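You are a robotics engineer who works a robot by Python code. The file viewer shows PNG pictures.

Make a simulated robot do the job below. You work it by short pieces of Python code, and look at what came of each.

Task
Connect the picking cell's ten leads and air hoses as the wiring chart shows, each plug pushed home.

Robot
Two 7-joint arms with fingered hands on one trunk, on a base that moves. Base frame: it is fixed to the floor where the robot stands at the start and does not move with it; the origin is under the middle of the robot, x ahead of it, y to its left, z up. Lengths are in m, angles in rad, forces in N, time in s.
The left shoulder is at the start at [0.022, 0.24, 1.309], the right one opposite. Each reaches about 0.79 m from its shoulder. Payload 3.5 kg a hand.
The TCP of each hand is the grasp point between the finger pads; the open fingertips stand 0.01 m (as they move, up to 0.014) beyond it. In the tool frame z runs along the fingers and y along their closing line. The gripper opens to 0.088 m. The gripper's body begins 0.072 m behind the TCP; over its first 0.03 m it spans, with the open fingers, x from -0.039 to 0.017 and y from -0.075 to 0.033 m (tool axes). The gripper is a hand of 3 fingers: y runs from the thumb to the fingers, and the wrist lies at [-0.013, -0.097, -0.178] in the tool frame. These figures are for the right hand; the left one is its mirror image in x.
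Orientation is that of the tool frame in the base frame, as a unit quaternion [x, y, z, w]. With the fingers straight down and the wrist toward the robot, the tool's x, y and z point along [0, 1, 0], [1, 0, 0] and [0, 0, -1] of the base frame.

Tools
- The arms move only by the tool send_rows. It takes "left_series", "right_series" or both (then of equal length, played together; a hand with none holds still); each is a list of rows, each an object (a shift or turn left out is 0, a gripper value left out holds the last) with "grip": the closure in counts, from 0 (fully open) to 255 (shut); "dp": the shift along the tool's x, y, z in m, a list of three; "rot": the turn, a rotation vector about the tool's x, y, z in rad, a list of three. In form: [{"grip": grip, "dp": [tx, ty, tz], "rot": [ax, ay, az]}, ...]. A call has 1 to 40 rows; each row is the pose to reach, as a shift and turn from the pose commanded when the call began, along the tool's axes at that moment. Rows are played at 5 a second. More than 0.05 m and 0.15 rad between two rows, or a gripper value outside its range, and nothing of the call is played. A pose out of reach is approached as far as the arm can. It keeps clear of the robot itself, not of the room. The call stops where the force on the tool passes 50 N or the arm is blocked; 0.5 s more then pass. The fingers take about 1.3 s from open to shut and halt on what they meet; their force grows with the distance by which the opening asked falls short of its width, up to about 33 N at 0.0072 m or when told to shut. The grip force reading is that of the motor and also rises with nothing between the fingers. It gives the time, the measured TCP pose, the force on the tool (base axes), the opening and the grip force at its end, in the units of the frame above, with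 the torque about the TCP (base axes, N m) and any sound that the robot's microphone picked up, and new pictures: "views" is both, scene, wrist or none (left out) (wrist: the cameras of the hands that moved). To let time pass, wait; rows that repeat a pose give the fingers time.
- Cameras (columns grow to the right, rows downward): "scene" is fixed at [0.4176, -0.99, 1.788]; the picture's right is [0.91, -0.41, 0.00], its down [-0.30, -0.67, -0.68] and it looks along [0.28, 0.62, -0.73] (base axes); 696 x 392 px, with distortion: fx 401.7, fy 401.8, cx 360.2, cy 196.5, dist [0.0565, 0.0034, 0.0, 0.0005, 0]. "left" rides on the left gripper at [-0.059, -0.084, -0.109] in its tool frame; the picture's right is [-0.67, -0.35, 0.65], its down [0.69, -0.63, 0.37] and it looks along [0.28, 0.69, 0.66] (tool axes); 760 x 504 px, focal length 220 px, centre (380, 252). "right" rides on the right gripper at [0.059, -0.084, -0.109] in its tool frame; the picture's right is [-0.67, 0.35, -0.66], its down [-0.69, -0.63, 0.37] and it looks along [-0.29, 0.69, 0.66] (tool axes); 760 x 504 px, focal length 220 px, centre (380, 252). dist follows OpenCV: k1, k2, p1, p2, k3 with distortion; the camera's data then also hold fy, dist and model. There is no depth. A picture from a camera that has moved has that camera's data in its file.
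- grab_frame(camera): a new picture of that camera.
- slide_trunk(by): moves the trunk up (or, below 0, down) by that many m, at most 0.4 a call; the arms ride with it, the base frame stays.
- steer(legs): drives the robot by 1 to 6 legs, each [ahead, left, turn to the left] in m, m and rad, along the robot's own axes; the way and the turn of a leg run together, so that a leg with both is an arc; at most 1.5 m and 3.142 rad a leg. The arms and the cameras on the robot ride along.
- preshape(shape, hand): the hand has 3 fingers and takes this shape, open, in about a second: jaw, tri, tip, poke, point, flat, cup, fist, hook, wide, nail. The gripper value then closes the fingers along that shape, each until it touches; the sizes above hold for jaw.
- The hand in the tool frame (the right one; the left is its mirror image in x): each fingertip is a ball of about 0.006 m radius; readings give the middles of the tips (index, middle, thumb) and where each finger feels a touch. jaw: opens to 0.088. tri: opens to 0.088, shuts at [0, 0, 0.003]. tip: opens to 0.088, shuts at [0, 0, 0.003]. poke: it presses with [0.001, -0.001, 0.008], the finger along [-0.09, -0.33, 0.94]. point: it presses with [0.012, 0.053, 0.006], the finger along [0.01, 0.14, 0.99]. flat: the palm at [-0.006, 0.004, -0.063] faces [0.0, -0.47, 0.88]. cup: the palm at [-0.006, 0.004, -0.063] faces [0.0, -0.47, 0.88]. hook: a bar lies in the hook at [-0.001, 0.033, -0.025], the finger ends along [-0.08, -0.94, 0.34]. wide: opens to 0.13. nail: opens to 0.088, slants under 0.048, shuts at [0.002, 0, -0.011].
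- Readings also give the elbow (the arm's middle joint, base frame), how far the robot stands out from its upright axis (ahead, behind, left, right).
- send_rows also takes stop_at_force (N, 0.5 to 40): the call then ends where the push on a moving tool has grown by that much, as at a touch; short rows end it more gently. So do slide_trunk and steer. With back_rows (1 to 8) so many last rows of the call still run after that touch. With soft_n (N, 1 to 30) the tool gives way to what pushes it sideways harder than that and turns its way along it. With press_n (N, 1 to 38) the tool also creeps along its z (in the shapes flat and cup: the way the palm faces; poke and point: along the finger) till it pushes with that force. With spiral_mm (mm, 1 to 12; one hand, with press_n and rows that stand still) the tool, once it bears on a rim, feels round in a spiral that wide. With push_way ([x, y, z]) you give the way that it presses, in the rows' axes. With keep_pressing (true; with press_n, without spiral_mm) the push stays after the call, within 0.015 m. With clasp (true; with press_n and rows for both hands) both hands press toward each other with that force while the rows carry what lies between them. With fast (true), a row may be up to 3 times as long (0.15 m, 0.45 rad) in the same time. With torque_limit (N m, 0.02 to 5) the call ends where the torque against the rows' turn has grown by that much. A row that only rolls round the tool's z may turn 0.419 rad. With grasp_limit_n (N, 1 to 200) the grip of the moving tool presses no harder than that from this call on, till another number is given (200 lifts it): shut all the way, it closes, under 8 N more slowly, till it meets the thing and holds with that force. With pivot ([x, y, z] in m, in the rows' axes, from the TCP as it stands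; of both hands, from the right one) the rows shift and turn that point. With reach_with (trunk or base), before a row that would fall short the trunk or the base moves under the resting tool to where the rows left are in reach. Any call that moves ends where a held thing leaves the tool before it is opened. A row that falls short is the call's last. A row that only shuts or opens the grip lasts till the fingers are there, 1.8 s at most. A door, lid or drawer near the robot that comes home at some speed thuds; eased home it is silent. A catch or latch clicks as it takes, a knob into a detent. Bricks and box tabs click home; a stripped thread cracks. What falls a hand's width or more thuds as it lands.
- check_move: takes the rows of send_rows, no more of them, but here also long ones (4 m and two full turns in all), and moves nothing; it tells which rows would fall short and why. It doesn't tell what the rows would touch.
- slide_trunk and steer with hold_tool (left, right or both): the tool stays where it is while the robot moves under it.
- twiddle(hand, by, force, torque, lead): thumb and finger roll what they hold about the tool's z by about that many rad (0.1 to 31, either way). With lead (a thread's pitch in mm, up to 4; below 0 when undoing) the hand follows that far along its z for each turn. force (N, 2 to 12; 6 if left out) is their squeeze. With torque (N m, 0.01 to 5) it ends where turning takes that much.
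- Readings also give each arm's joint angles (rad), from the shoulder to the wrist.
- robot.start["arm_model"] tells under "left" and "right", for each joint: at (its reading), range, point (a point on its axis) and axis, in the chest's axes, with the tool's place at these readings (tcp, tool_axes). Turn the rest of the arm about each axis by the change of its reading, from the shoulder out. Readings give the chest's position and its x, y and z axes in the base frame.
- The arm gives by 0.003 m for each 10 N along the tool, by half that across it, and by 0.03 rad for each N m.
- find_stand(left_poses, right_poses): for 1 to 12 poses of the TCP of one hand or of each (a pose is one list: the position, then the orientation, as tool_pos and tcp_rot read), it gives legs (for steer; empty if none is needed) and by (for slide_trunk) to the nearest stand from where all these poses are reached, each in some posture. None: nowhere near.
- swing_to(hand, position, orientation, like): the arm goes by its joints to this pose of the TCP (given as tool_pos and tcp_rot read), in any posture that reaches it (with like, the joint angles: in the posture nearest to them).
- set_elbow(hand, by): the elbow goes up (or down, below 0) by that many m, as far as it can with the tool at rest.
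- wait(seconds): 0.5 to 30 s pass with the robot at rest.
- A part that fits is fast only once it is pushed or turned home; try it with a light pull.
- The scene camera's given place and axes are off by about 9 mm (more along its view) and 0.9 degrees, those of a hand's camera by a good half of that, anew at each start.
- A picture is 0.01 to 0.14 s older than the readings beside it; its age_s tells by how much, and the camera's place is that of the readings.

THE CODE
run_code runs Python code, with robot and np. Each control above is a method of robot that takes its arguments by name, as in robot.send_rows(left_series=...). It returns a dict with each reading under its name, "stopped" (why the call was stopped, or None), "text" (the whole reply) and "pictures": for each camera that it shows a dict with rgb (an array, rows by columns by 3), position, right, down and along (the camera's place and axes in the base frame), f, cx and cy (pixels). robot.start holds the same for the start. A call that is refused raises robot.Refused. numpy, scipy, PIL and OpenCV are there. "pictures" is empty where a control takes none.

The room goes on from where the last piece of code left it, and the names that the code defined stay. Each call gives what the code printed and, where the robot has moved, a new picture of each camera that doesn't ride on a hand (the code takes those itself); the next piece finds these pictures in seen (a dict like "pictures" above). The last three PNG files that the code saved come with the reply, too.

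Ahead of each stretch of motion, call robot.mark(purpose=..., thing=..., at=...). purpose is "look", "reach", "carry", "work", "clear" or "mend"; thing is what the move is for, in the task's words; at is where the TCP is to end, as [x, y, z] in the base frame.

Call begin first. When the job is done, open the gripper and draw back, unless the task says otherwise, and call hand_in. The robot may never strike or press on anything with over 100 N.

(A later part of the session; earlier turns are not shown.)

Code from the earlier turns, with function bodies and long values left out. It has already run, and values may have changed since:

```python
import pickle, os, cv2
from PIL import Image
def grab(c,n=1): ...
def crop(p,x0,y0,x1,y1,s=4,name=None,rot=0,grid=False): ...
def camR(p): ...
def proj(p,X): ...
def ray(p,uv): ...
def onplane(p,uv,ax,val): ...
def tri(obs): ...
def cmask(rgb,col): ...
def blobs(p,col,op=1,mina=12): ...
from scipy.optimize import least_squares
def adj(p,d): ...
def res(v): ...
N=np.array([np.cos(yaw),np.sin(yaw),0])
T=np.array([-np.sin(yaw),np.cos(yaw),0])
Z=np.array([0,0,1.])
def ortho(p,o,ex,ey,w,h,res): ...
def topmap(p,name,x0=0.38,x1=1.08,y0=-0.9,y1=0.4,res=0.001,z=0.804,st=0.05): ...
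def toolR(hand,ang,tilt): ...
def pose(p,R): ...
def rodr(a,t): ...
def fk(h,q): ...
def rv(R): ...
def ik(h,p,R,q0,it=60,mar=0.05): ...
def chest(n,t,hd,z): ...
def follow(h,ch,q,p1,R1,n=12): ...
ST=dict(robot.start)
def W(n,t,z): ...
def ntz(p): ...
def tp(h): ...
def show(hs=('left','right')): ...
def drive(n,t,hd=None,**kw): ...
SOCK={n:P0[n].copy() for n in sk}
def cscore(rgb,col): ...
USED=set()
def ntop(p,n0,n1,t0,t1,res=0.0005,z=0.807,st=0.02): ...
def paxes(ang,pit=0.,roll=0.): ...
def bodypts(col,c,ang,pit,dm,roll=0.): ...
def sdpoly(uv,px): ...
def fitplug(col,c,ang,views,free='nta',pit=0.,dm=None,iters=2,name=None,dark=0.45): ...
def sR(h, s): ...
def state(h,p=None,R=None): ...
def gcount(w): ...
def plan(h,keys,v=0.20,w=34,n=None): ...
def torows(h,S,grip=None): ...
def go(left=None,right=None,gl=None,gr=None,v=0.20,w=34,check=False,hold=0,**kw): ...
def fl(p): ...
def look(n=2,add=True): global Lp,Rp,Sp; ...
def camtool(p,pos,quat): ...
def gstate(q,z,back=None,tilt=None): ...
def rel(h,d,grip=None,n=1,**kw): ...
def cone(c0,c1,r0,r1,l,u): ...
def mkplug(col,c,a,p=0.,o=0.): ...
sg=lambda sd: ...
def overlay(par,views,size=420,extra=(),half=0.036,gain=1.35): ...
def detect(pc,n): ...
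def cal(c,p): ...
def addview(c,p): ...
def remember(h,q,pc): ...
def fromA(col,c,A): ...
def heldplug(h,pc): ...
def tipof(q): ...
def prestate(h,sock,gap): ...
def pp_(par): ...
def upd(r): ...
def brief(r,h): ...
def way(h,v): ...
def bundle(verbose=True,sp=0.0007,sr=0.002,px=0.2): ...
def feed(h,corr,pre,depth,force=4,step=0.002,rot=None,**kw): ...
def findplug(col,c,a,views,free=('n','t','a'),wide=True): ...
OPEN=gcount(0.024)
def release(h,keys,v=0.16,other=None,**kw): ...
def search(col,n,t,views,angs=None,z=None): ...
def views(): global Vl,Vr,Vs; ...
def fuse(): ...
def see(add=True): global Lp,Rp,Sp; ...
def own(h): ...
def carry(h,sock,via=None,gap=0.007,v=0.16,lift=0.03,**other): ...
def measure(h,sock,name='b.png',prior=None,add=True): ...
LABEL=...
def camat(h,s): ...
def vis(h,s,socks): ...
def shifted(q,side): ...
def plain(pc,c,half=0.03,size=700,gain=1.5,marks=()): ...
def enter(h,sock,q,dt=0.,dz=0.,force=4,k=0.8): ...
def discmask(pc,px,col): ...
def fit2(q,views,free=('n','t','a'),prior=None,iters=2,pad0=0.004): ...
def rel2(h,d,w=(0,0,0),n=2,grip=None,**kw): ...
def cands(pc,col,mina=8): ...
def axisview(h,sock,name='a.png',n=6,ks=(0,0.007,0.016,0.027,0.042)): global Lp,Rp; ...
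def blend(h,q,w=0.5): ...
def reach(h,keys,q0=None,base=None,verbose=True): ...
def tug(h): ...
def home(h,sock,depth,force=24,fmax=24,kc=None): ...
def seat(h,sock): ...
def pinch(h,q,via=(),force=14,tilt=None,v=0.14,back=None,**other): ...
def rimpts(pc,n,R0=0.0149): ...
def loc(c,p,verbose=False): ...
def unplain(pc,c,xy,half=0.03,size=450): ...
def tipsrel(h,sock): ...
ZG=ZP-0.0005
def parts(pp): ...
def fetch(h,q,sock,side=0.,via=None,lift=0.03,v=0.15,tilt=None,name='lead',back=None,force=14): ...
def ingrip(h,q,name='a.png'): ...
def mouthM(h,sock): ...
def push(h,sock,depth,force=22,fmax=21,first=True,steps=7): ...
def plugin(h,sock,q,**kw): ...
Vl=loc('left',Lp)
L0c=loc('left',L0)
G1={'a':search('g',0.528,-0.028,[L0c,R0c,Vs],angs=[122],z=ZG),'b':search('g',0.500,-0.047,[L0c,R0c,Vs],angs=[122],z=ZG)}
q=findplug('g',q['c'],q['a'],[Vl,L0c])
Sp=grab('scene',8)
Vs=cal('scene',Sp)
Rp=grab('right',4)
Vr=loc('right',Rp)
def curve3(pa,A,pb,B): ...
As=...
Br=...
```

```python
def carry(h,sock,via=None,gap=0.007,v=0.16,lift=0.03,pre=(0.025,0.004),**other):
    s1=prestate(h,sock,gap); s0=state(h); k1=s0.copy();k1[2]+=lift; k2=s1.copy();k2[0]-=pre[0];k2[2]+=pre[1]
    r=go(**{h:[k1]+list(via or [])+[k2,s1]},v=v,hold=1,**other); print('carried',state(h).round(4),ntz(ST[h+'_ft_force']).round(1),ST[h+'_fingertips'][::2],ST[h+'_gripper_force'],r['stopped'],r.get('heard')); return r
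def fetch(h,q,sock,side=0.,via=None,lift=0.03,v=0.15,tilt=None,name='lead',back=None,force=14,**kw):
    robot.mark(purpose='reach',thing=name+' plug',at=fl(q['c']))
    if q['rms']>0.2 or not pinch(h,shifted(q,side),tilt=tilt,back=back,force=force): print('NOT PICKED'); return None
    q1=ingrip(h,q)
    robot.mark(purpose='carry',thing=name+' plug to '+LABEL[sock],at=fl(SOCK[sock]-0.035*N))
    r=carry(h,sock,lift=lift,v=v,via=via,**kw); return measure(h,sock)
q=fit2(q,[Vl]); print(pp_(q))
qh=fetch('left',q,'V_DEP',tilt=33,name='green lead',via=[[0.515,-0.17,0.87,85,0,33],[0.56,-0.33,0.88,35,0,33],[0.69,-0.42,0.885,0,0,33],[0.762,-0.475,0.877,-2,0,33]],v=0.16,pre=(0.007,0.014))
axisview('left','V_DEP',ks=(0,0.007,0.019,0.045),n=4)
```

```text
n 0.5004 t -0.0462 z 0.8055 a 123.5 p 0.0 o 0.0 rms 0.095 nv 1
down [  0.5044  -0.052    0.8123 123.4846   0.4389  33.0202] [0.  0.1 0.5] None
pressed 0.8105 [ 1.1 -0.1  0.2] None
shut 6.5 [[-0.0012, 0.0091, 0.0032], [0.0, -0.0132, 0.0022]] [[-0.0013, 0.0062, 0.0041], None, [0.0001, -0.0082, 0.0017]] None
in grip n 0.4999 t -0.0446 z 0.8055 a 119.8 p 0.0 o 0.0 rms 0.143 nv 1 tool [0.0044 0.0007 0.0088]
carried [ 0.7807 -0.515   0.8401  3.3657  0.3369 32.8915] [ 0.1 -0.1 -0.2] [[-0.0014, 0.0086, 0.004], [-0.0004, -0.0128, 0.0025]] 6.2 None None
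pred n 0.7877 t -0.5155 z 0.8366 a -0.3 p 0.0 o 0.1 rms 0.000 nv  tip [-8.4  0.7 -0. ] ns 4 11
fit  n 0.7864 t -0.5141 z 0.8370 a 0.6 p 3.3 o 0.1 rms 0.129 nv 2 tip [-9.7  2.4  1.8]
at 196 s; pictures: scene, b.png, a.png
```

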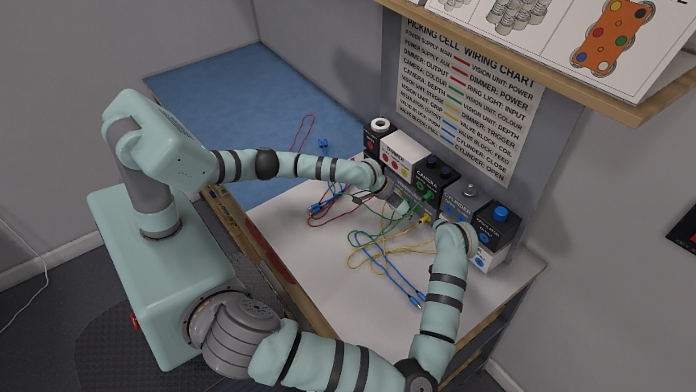

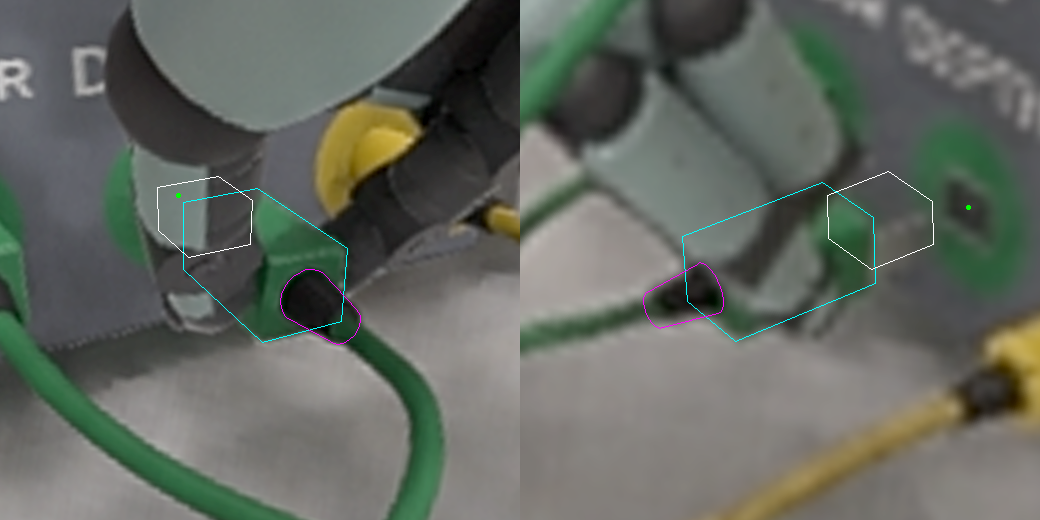

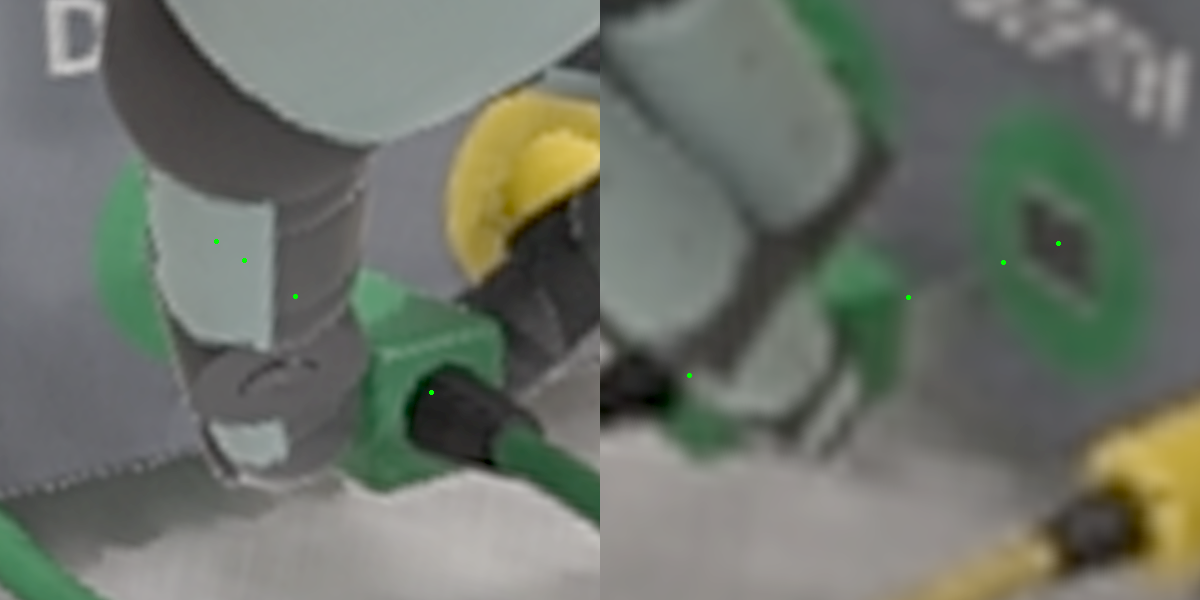

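```python
def corners(h,sock,q,oc,tc,size=600):
    """oc,tc: {(front,left,top) signs: xy in the axis view}"""
    o,t=own(h); c=SOCK[sock]-0.02*N; ob=[(o,k,unplain(o,c,xy,size=size)) for k,xy in oc.items()]+[(t,k,unplain(t,c,(xy[0]-size,xy[1]),size=size)) for k,xy in tc.items()]
    def res(v):
        d,l,u=paxes(*v[3:]); cc=W(*v[:3]); return np.r_[np.concatenate([(proj(pc,cc+k[0]*0.013*d+k[1]*0.0066*l+k[2]*0.0059*u)[0]-uv)/0.4 for pc,k,uv in ob]),(v[3:]-[q['a'],q['p'],0])/0.04]
    s=least_squares(res,[q['n'],q['t'],q['z'],q['a'],q['p'],0],x_scale=[.001]*3+[.03]*3); x=mkplug('g',W(*s.x[:3]),*s.x[3:]); print(pp_(x),(1000*ntz(tipof(x)-SOCK[sock])).round(1),s.fun.round(1)); return x
x=corners('left','V_DEP',heldplug('left',Vl),{(-1,1,1):(372,362),(-1,-1,1):(500,322),(-1,1,-1):(380,490)},{(1,-1,1):(903,280),(1,-1,-1):(897,390),(-1,-1,-1):(705,462),(1,1,1):(850,237)})
q3,hd=plugin('left','V_DEP',x)
```

```text
n 0.7860 t -0.5150 z 0.8359 a 1.8 p -3.4 o -2.8 rms 0.000 nv  [-10.1   2.1  -2.2] [-0.3  0.4  0.6 -0.8 -0.1  0.3 -0.   1.9  0.6  2.4 -0.  -1.4 -0.2 -2.7
  0.9 -1.5 -1.2]
fed [-2.1 -0.6  0.6] stopped in row 6 (le None
pred n 0.7973 t -0.5177 z 0.8379 a 0.9 p -0.5 o -0.7 rms 0.000 nv  tip [ 1.2 -0.9  1.1] ns 6 11
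fit  n 0.7960 t -0.5183 z 0.8367 a 4.0 p -4.1 o -0.7 rms 0.147 nv 2 tip [-0.2 -0.3 -1.7]
NOT ENTERED
at 198 s; pictures: scene, b.png
```

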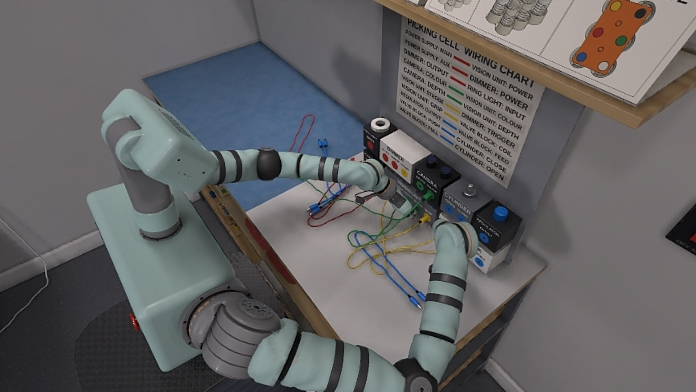

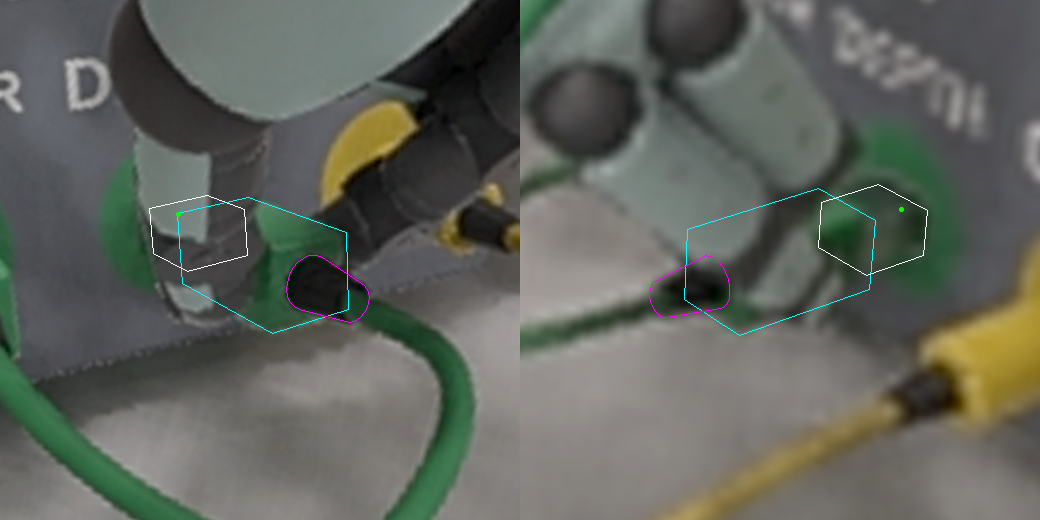

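```python
Rp=grab('right',10);Lp=grab('left',6);views(); c=SOCK['V_DEP']-0.016*N
mk=[SOCK['V_DEP']+a*0.0063*T+b*0.0044*Z for a in(1,-1) for b in(1,-1)]+[SOCK['V_DEP']-k*N for k in (0.012,0.038,0.048)]
Image.fromarray(np.hstack([plain(Vl,c,marks=mk,gain=1.7,size=700),plain(Vr,c,marks=mk,gain=1.7,size=700)])).save('a.png')
print(mouthM('left','V_DEP'),ST['left_fingertips'],ST.get('left_touch'),state('left'))
Image.fromarray(plain(Vs,c,marks=mk,gain=1.5,size=500)).save('b.png')
```

```text
(array([0.0512276 , 0.02505182, 0.00230711]), array([-1.9, -1. ,  0.6])) [[-0.0014, 0.0086, 0.004], [0.0067, -0.0016, -0.0505], [-0.0038, -0.0117, 0.0032]] [[-0.0014, 0.0056, 0.0041], None, [-0.0017, -0.0077, 0.0029]] [ 0.79129856 -0.51849792  0.84300284  2.3591354   2.490097   36.01752402]
at 198 s; pictures: a.png, b.png
```

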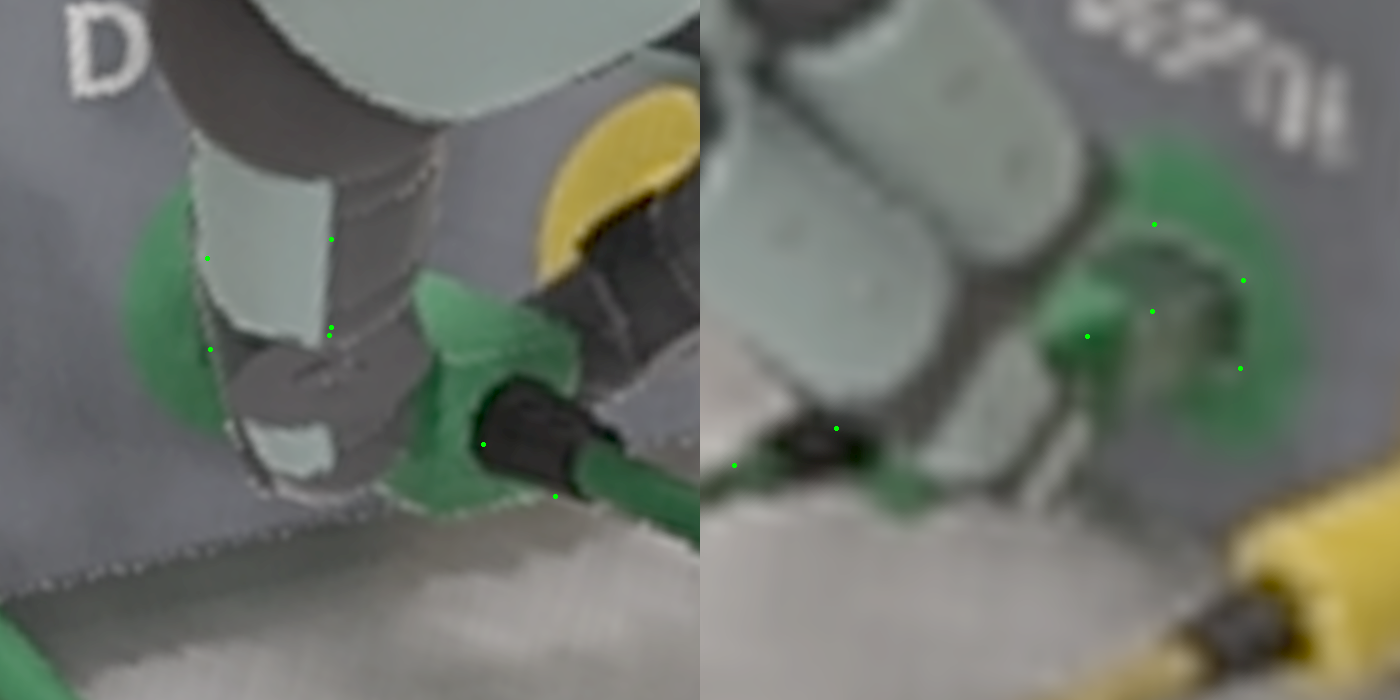

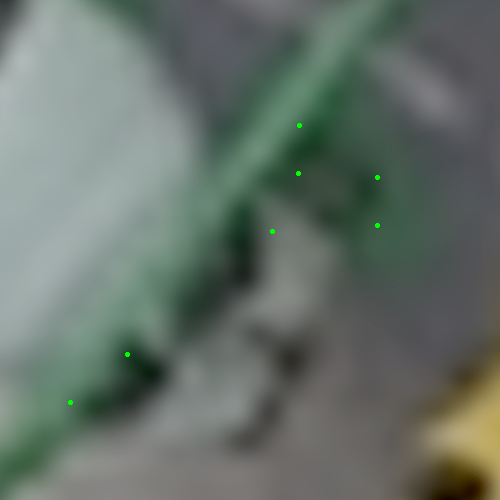

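```python
def corners(h,sock,q,oc,tc,size=600,back=0.02):
    o,t=own(h); c=SOCK[sock]-back*N; ob=[(o,k,unplain(o,c,xy,size=size)) for k,xy in oc.items()]+[(t,k,unplain(t,c,(xy[0]-size,xy[1]),size=size)) for k,xy in tc.items()]
    def pt(cc,d,l,u,k): return cc+0.025*d+k[1]*0.0058*l+k[2]*0.004*u if k[0]==2 else cc+k[0]*0.013*d+k[1]*0.0066*l+k[2]*0.0059*u
    def res(v):
        d,l,u=paxes(*v[3:]); cc=W(*v[:3]); return np.r_[np.concatenate([(proj(pc,pt(cc,d,l,u,k))[0]-uv)/0.4 for pc,k,uv in ob]),(v[3:]-[q['a'],q['p'],0])/0.08]
    s=least_squares(res,[q['n'],q['t'],q['z'],q['a'],q['p'],0],x_scale=[.001]*3+[.03]*3); x=mkplug('g',W(*s.x[:3]),*s.x[3:]); print(pp_(x),(1000*ntz(tipof(x)-SOCK[sock])).round(1),s.fun.round(1)); return x
x=corners('left','V_DEP',heldplug('left',Vl),{(-1,1,1):(441,358),(-1,-1,1):(580,338),(-1,1,-1):(440,517),(1,-1,1):(428,268)},{(1,-1,1):(1125,310),(1,-1,-1):(1120,425),(-1,-1,-1):(905,518),(2,-1,1):(1203,285),(2,-1,-1):(1205,375)},size=700,back=0.016)
overlay(x,[Vl,Vr],size=700,half=0.03,gain=1.7,extra=mk[:4]).save('a.png')
```

```text
n 0.7941 t -0.5176 z 0.8379 a 1.4 p -3.6 o 2.1 rms 0.000 nv  [-2.1 -0.6 -0.3] [ 1.4 -0.4 -1.  -3.1 -0.6  0.7 -1.   4.5 -0.7  0.5 -1.6 -0.3 -0.8 -5.1
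 -1.1  3.7 -0.   2.2  0.1 -0.7  0.5]
at 198 s; pictures: a.png
```

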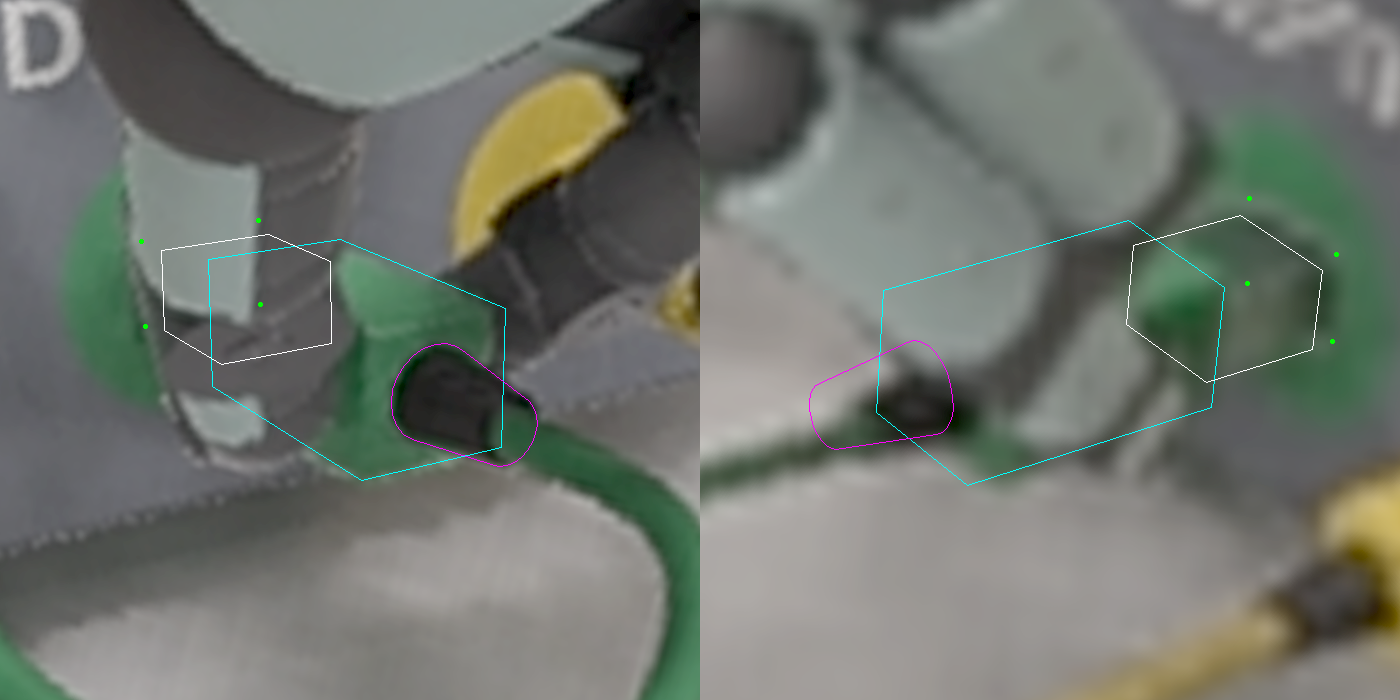

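```python
def pinchyaw(h):
    P,R=tp(h); ft=np.array(ST[h+'_fingertips']); v=R@(ft[0]-ft[2]); v=v if h=='right' else -v; return np.arctan2(-(v@N),v@T)
robot.mark(purpose='mend',thing='green lead plug at VISION UNIT: DEPTH',at=fl(SOCK['V_DEP']-0.032*N))
r=rel2('left',[-0.0035,0,0],w=(-1.5,0,-2.5),n=2); see(add=False); print(state('left').round(4),np.degrees(pinchyaw('left')))
Rp=grab('right',10);Lp=grab('left',6);views()
x=heldplug('left',Vl); x['a']=pinchyaw('left'); x=fit2(x,[Vl,Vr],free=('n','t','z','a','p','o'),prior=dict(n=.002,t=.002,z=.002,a=.01,p=.1,o=.03),iters=3); print(pp_(x),(1000*ntz(tipof(x)-SOCK['V_DEP'])).round(1))
overlay(x,[Vl,Vr],size=700,half=0.03,gain=1.7,extra=mk[:4]).save('a.png')
Image.fromarray(np.hstack([plain(Vl,c,marks=mk,gain=1.7,size=700),plain(Vr,c,marks=mk,gain=1.7,size=700)])).save('b.png')
```

```text
F [-0.7  0.2  0. ] M [ 0.01 -0.    0.02] gf 6.8 [[-0.0014, 0.0086, 0.004], [-0.0007, -0.0118, 0.0019]]  HEARD None
[ 0.7887 -0.518   0.8427 -0.419   0.9992 35.9766] 1.4578490661370256
n 0.7953 t -0.5180 z 0.8366 a -1.0 p -4.9 o -2.1 rms 0.193 nv 2 [-0.9 -2.1 -2.2]
at 199 s; pictures: scene, a.png, b.png
```

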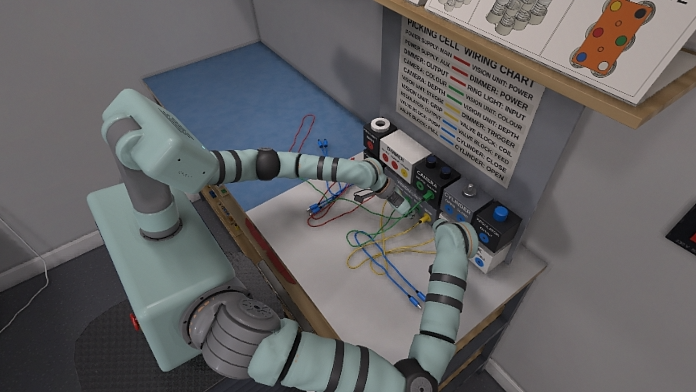

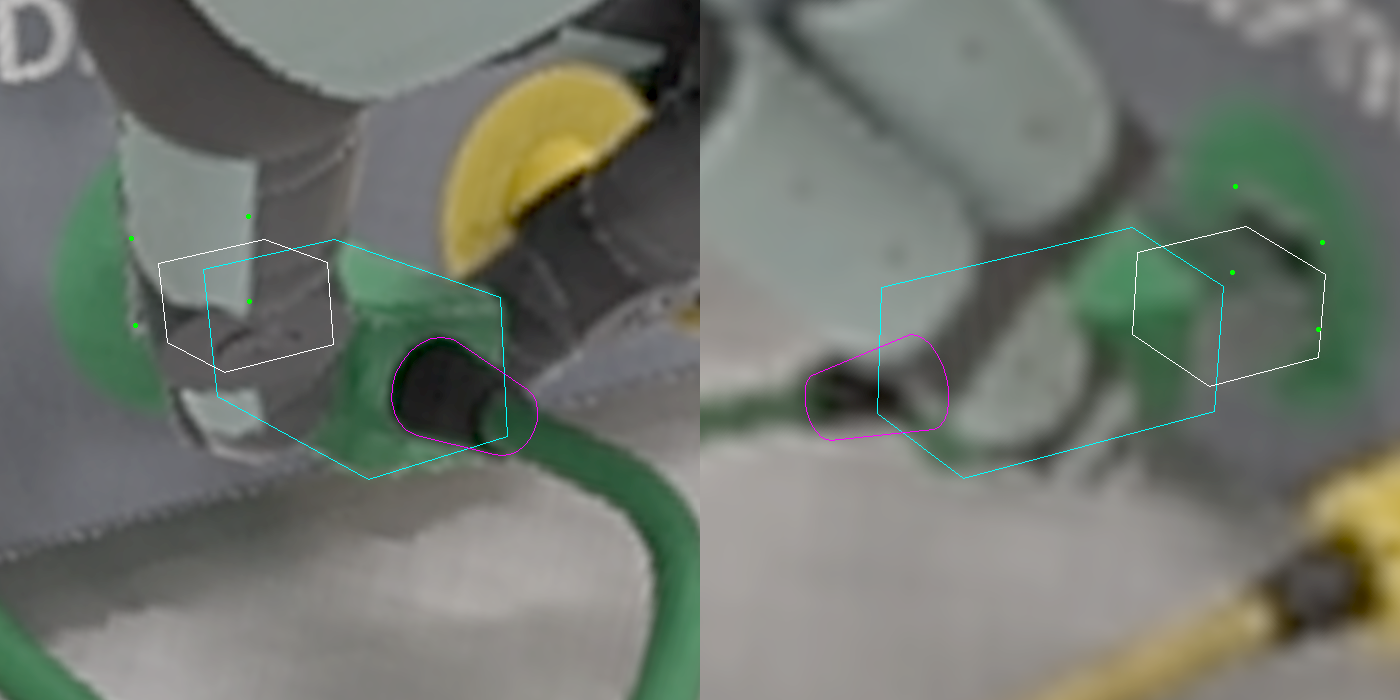

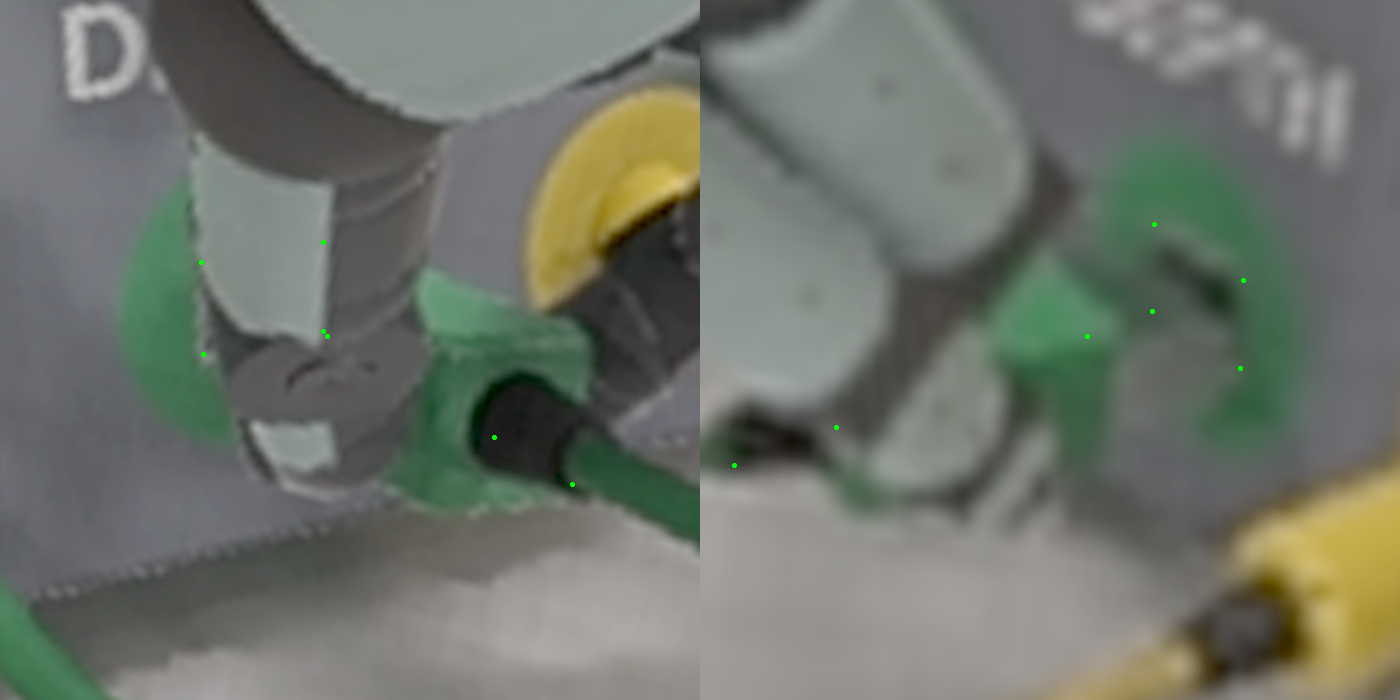

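```python
x0=mkplug('g',x['c'],pinchyaw('left'),np.radians(-6))
x=corners('left','V_DEP',x0,{(-1,1,1):(441,347),(-1,-1,1):(588,325),(-1,1,-1):(443,515)},{(1,1,1):(1050,255),(1,-1,1):(1120,328),(1,-1,-1):(1105,465),(-1,-1,-1):(865,517),(2,-1,1):(1228,325),(2,1,1):(1160,265)},size=700,back=0.016)
overlay(x,[Vl,Vr],size=700,half=0.03,gain=1.7,extra=mk[:4]).save('a.png')
```

```text
n 0.7941 t -0.5172 z 0.8372 a -0.8 p -7.4 o 1.9 rms 0.000 nv  [-2.2 -1.3 -2.7] [ 1.5 -0.   0.8 -0.3 -2.4  0.4 -1.6 -1.3 -0.4  1.4  1.6  0.7  0.3 -1.1
  0.3  0.6 -0.4 -1.  -0.5 -0.3  0.4]
at 199 s; pictures: a.png
```

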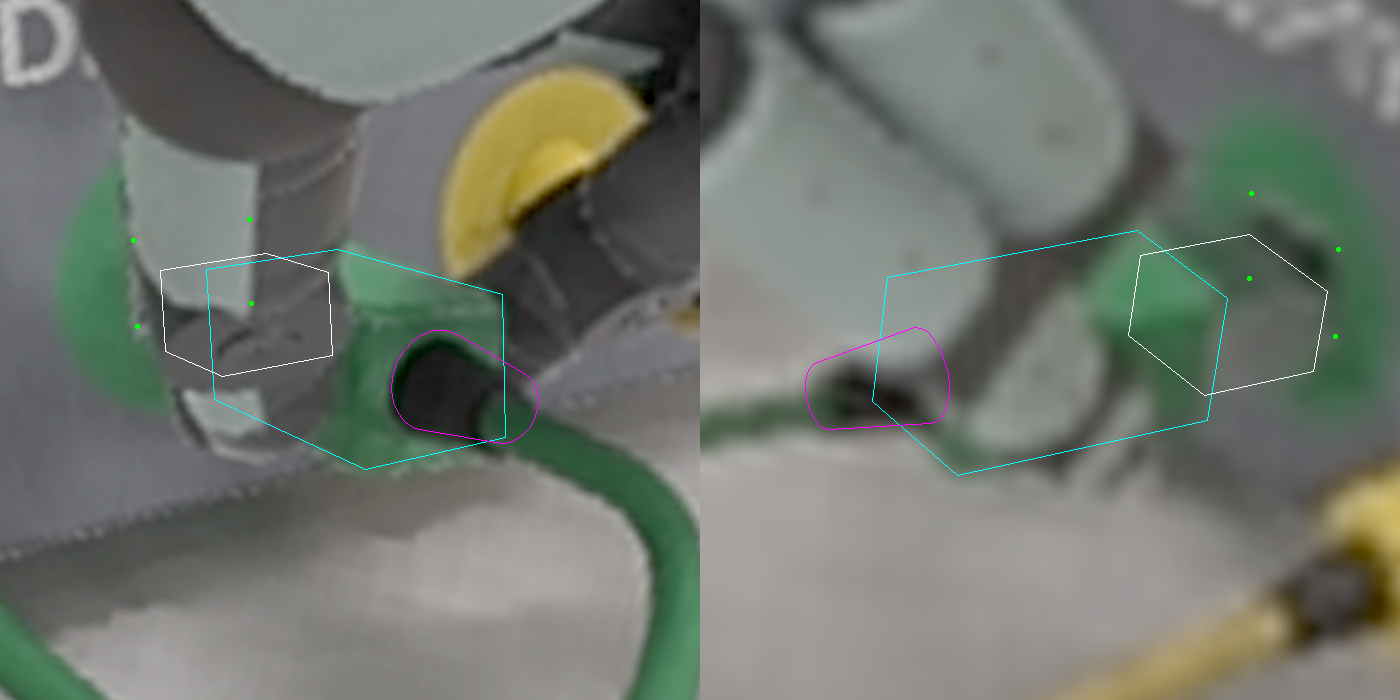

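```python
def align(h,sock,q,k=0.8,gap=0.003,force=None):
    remember(h,q,own(h)[0])
    w=k*(-q['a']*Z+q['p']*T-(q.get('o',0)*N if q['col']=='g' else 0)); p,_=tp(h); tip=p+cv2.Rodrigues(w)[0]@(tipof(q)-p); e=ntz(tip-SOCK[sock])
    kw=dict(grip=255,grasp_limit_n=force) if force else {}
    return rel2(h,[-e[0]-gap,-e[1],-e[2]],w=np.degrees(ntz(w)),n=3,**kw)
x['o']=0.01
r=align('left','V_DEP',x,force=12); see(add=False); print(state('left').round(4),np.degrees(pinchyaw('left')))
Rp=grab('right',10);Lp=grab('left',6);views(); x=heldplug('left',Vl); print(pp_(x),(1000*ntz(tipof(x)-SOCK['V_DEP'])).round(1))
overlay(x,[Vl,Vr],size=700,half=0.03,gain=1.7,extra=mk[:4]).save('a.png')
Image.fromarray(np.hstack([plain(Vl,c,marks=mk,gain=1.7,size=700),plain(Vr,c,marks=mk,gain=1.7,size=700)])).save('b.png')
```

```text
F [ 0.8 -0.1 -0.7] M [ 0.03  0.02 -0.01] gf 5.3 [[-0.001, 0.0093, 0.0032], [-0.0013, -0.0129, 0.0032]]  HEARD None
[ 0.7867 -0.5169  0.842   0.4539  0.5524 41.819 ] 1.0309213109570883
n 0.7926 t -0.5159 z 0.8370 a -0.0 p -1.6 o 0.1 rms 0.000 nv  [-3.5  0.4 -0.3]
at 200 s; pictures: scene, a.png, b.png
```

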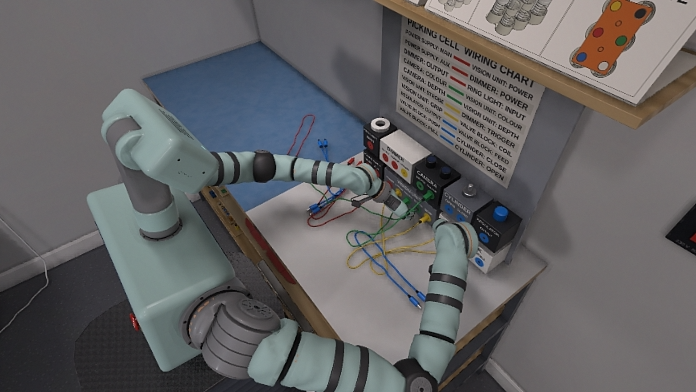

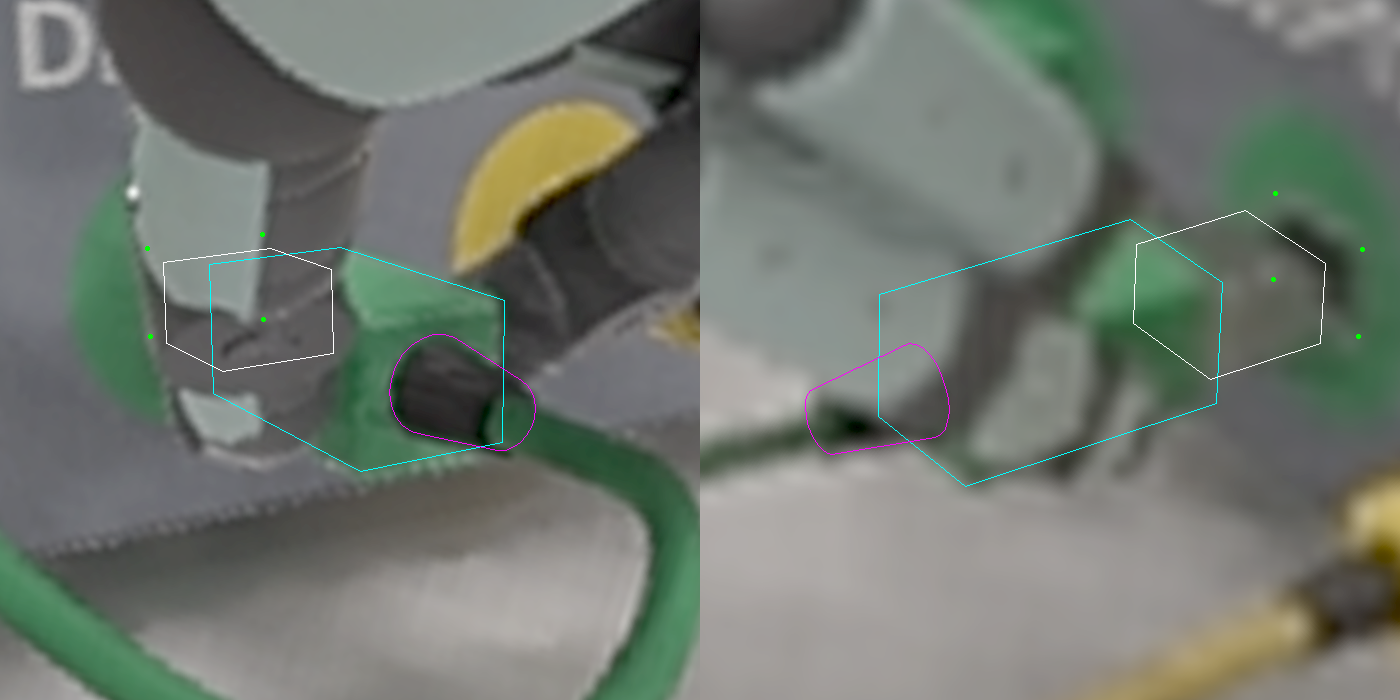

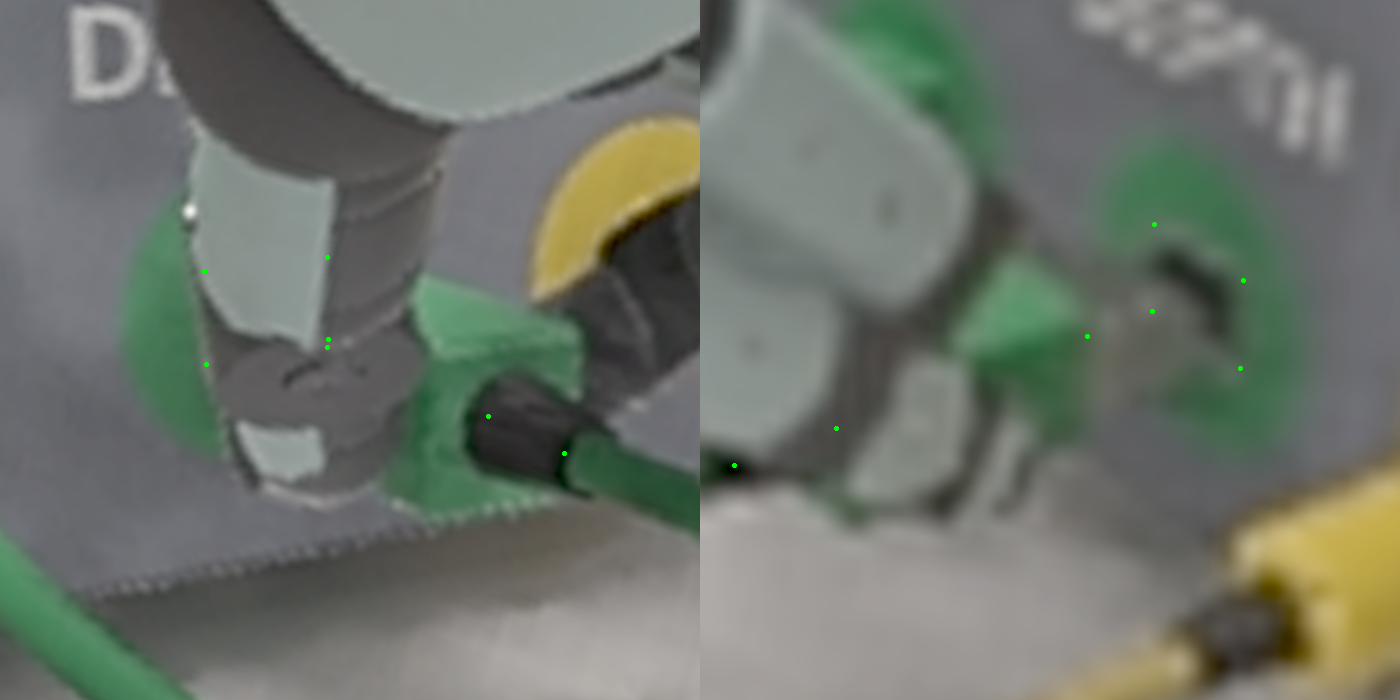

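```python
qq=mkplug('g',x['c']+W(0,0.0002,-0.0006),np.radians(0.3),np.radians(-1.0))
robot.mark(purpose='work',thing='green lead plug into VISION UNIT: DEPTH',at=fl(SOCK['V_DEP']-0.018*N))
q3,hd=plugin('left','V_DEP',qq)
```

```text
fed [ 0.7  0.5 -0.4] stopped in row 8 (le None
pred n 0.8018 t -0.5168 z 0.8364 a 0.2 p -0.4 o 0.1 rms 0.000 nv  tip [ 5.7 -0.4 -0.4] ns 6 12
fit  n 0.8047 t -0.5195 z 0.8357 a -0.5 p 1.0 o 0.1 rms 0.193 nv 2 tip [ 8.6 -3.3 -0.5]
 step 0 F [-7.1 -0.6  0.8] M [0.01 0.01 0.01] gf 21.5 tips [-0.0017, 0.0083, 0.0028] [-0.0024, -0.012, 0.002] gap 21.8 None None
 step 1 F [-13.   -0.2   0.6] M [ 0.01 -0.01 -0.03] gf 22.3 tips [-0.0009, 0.0089, 0.0037] [-0.0031, -0.011, 0.0021] gap 20.7 None None
 step 2 F [-11.3  -1.3  -1.1] M [ 0.03 -0.03  0.01] gf 21.9 tips [-0.0011, 0.009, 0.0032] [-0.0031, -0.011, 0.0021] gap 16.6 None snap
seat [-12.8   0.2   0.7] 0.172
at 205 s; pictures: scene, b.png, c.png
```

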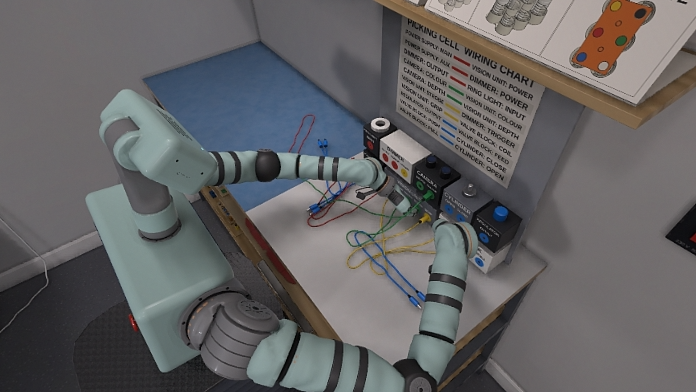

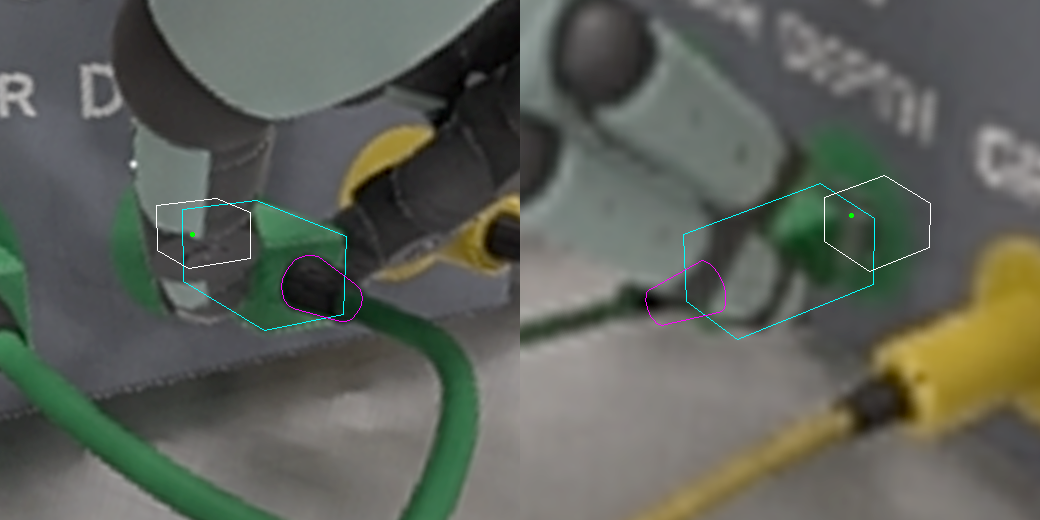

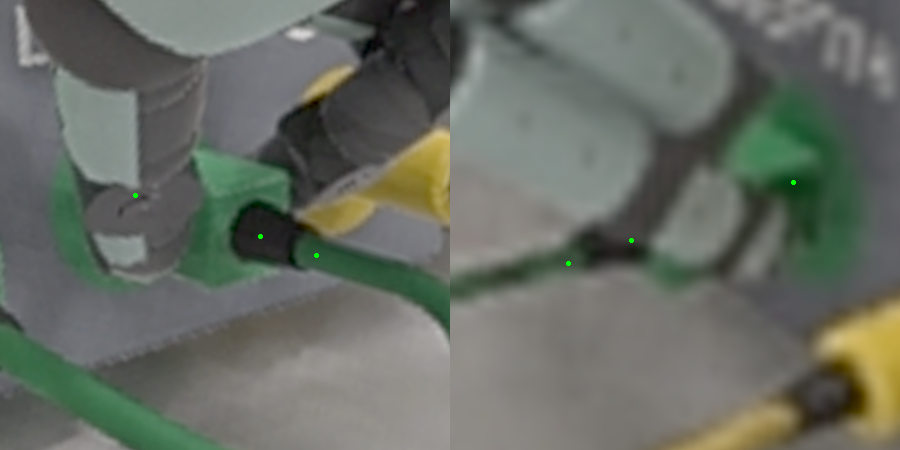

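```python
print(cands(Vr,'g'),cands(Vs,'g'))
tug('left'); USED.add('V_DEP')
robot.mark(purpose='clear',thing='green lead plug in VISION UNIT: DEPTH',at=fl(W(0.60,-0.17,0.93)))
r=rel('left',[0,0,0],grip=OPEN)
r=go(left=[[0.785,-0.505,0.872,-3,0,38],[0.765,-0.45,0.89,0,0,34],[0.70,-0.33,0.925,25,0,30],[0.60,-0.17,0.93,75,0,28]],v=0.18,hold=1); show(); see()
Sp=grab('scene',6); Vs=cal('scene',Sp)
Image.fromarray(Lp['rgb']).save('b.png'); ntop(Vs,0.38,0.88,-0.6,0.15,0.0006,st=0.05).save('a.png');  ntop(Vl,0.38,0.88,-0.6,0.15,0.0006,st=0.05).save('c.png')
```

```text
[([0.595, -0.478], 129), ([0.68, -0.478], 221), ([0.718, -0.464], 155)] []
pull [ 3.2 -2.1 -0.4] None
left ntz [ 0.5996 -0.1721  0.9322] F [ 0.2 -1.1  0.8] w 0.026 gf 0.0 elb [0.33 0.03 1.09] q [ 0.79  1.33 -0.71  2.32  1.17 -1.78  1.27]
right ntz [ 0.7389 -0.7116  0.9489] F [0.2 0.2 0.2] w 0.0271 gf 0.0 elb [ 0.4  -0.92  1.04] q [ 0.9   0.96 -0.48  1.64  1.65 -1.26 -0.56]
base [ 0.135 -0.48 ] 12.4 chest z 1.1428 t 211.6 stopped None
at 212 s; pictures: scene, b.png, a.png, c.png
```

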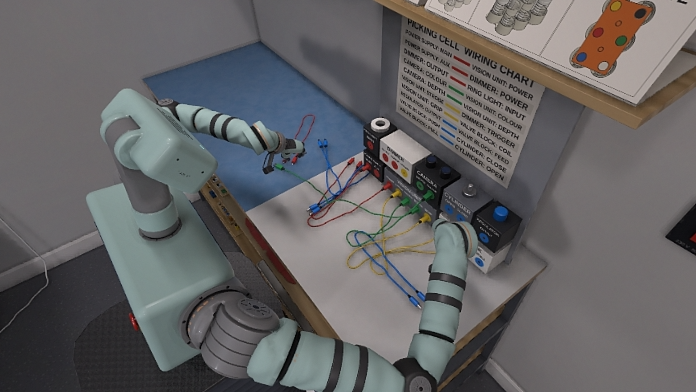

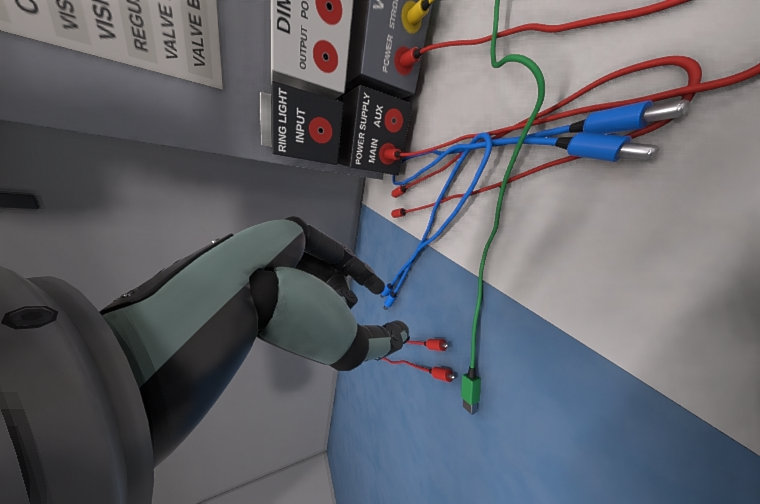

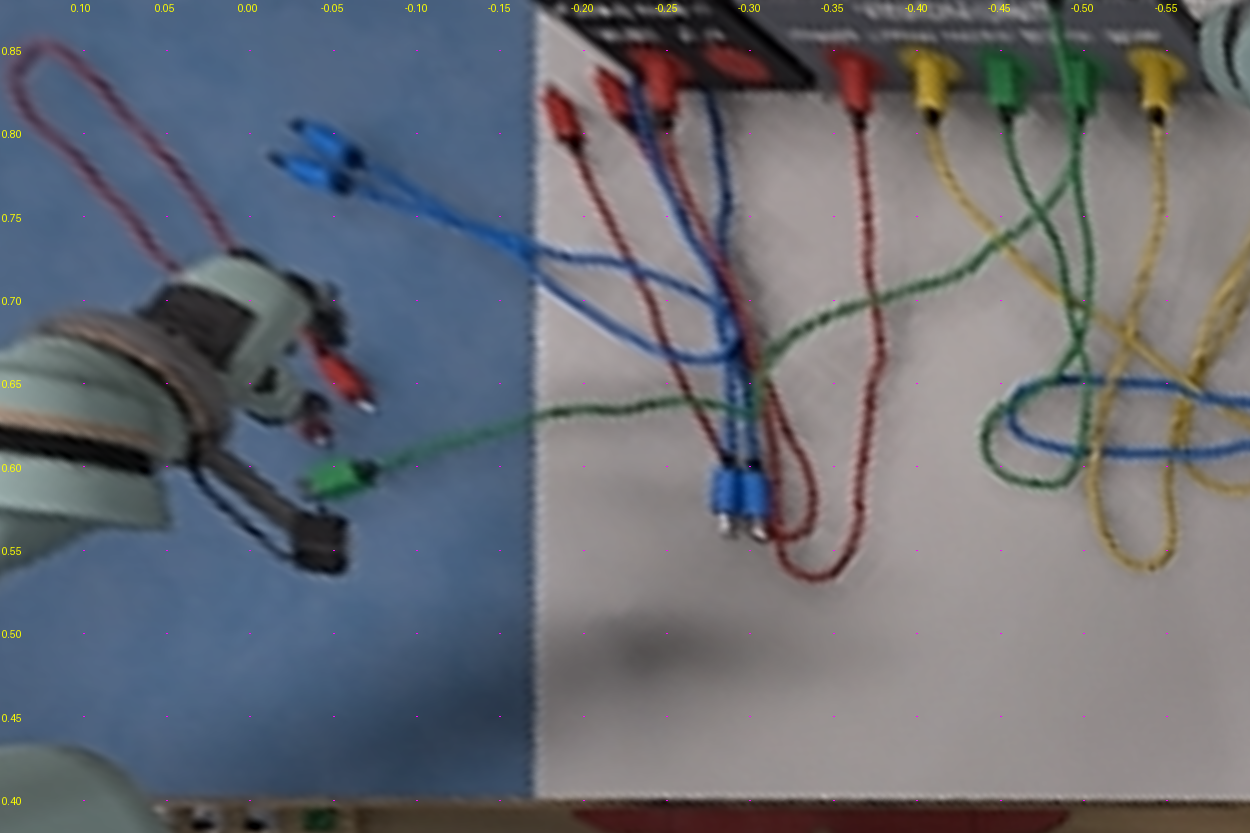

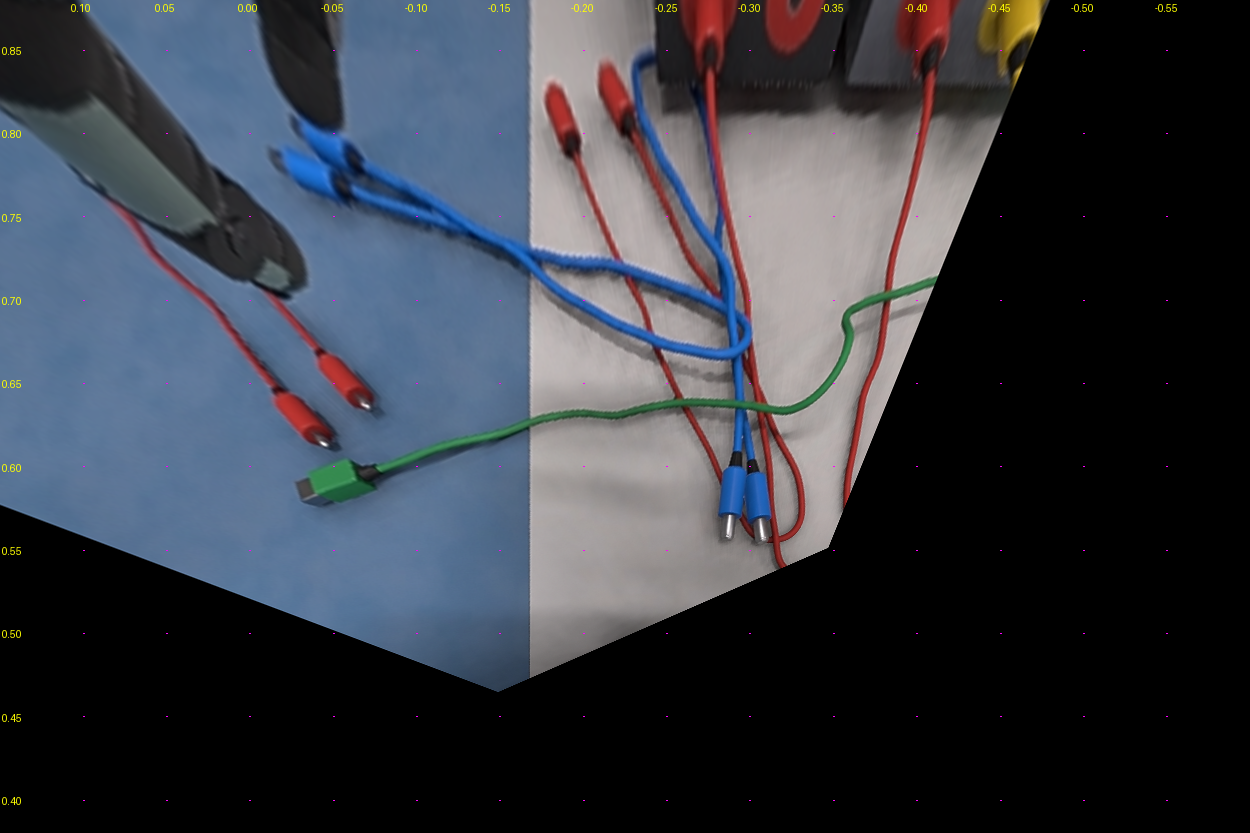

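```python
q=search('g',0.593,-0.055,[Vl,Vs],angs=[105],z=ZG); print(pp_(q)); x=fit2(q,[Vl,Vs],free=('n','t','z','a','p','o','r','h'),iters=3); print(pp_(x),x['r'],x['h'])
Image.fromarray(np.hstack([np.array(overlay(q,[Vl],size=600,half=0.03)),plain(Vl,q['c'],size=600)])).save('a.png')
```

```text
n 0.5922 t -0.0534 z 0.8055 a 108.4 p 0.0 o 0.0 rms 0.099 nv 2
n 0.5969 t -0.0435 z 0.7960 a 109.5 p -0.3 o 1.3 rms 0.088 nv 2 0.0067152363883063795 0.0072597846284722925
at 212 s; pictures: a.png
```

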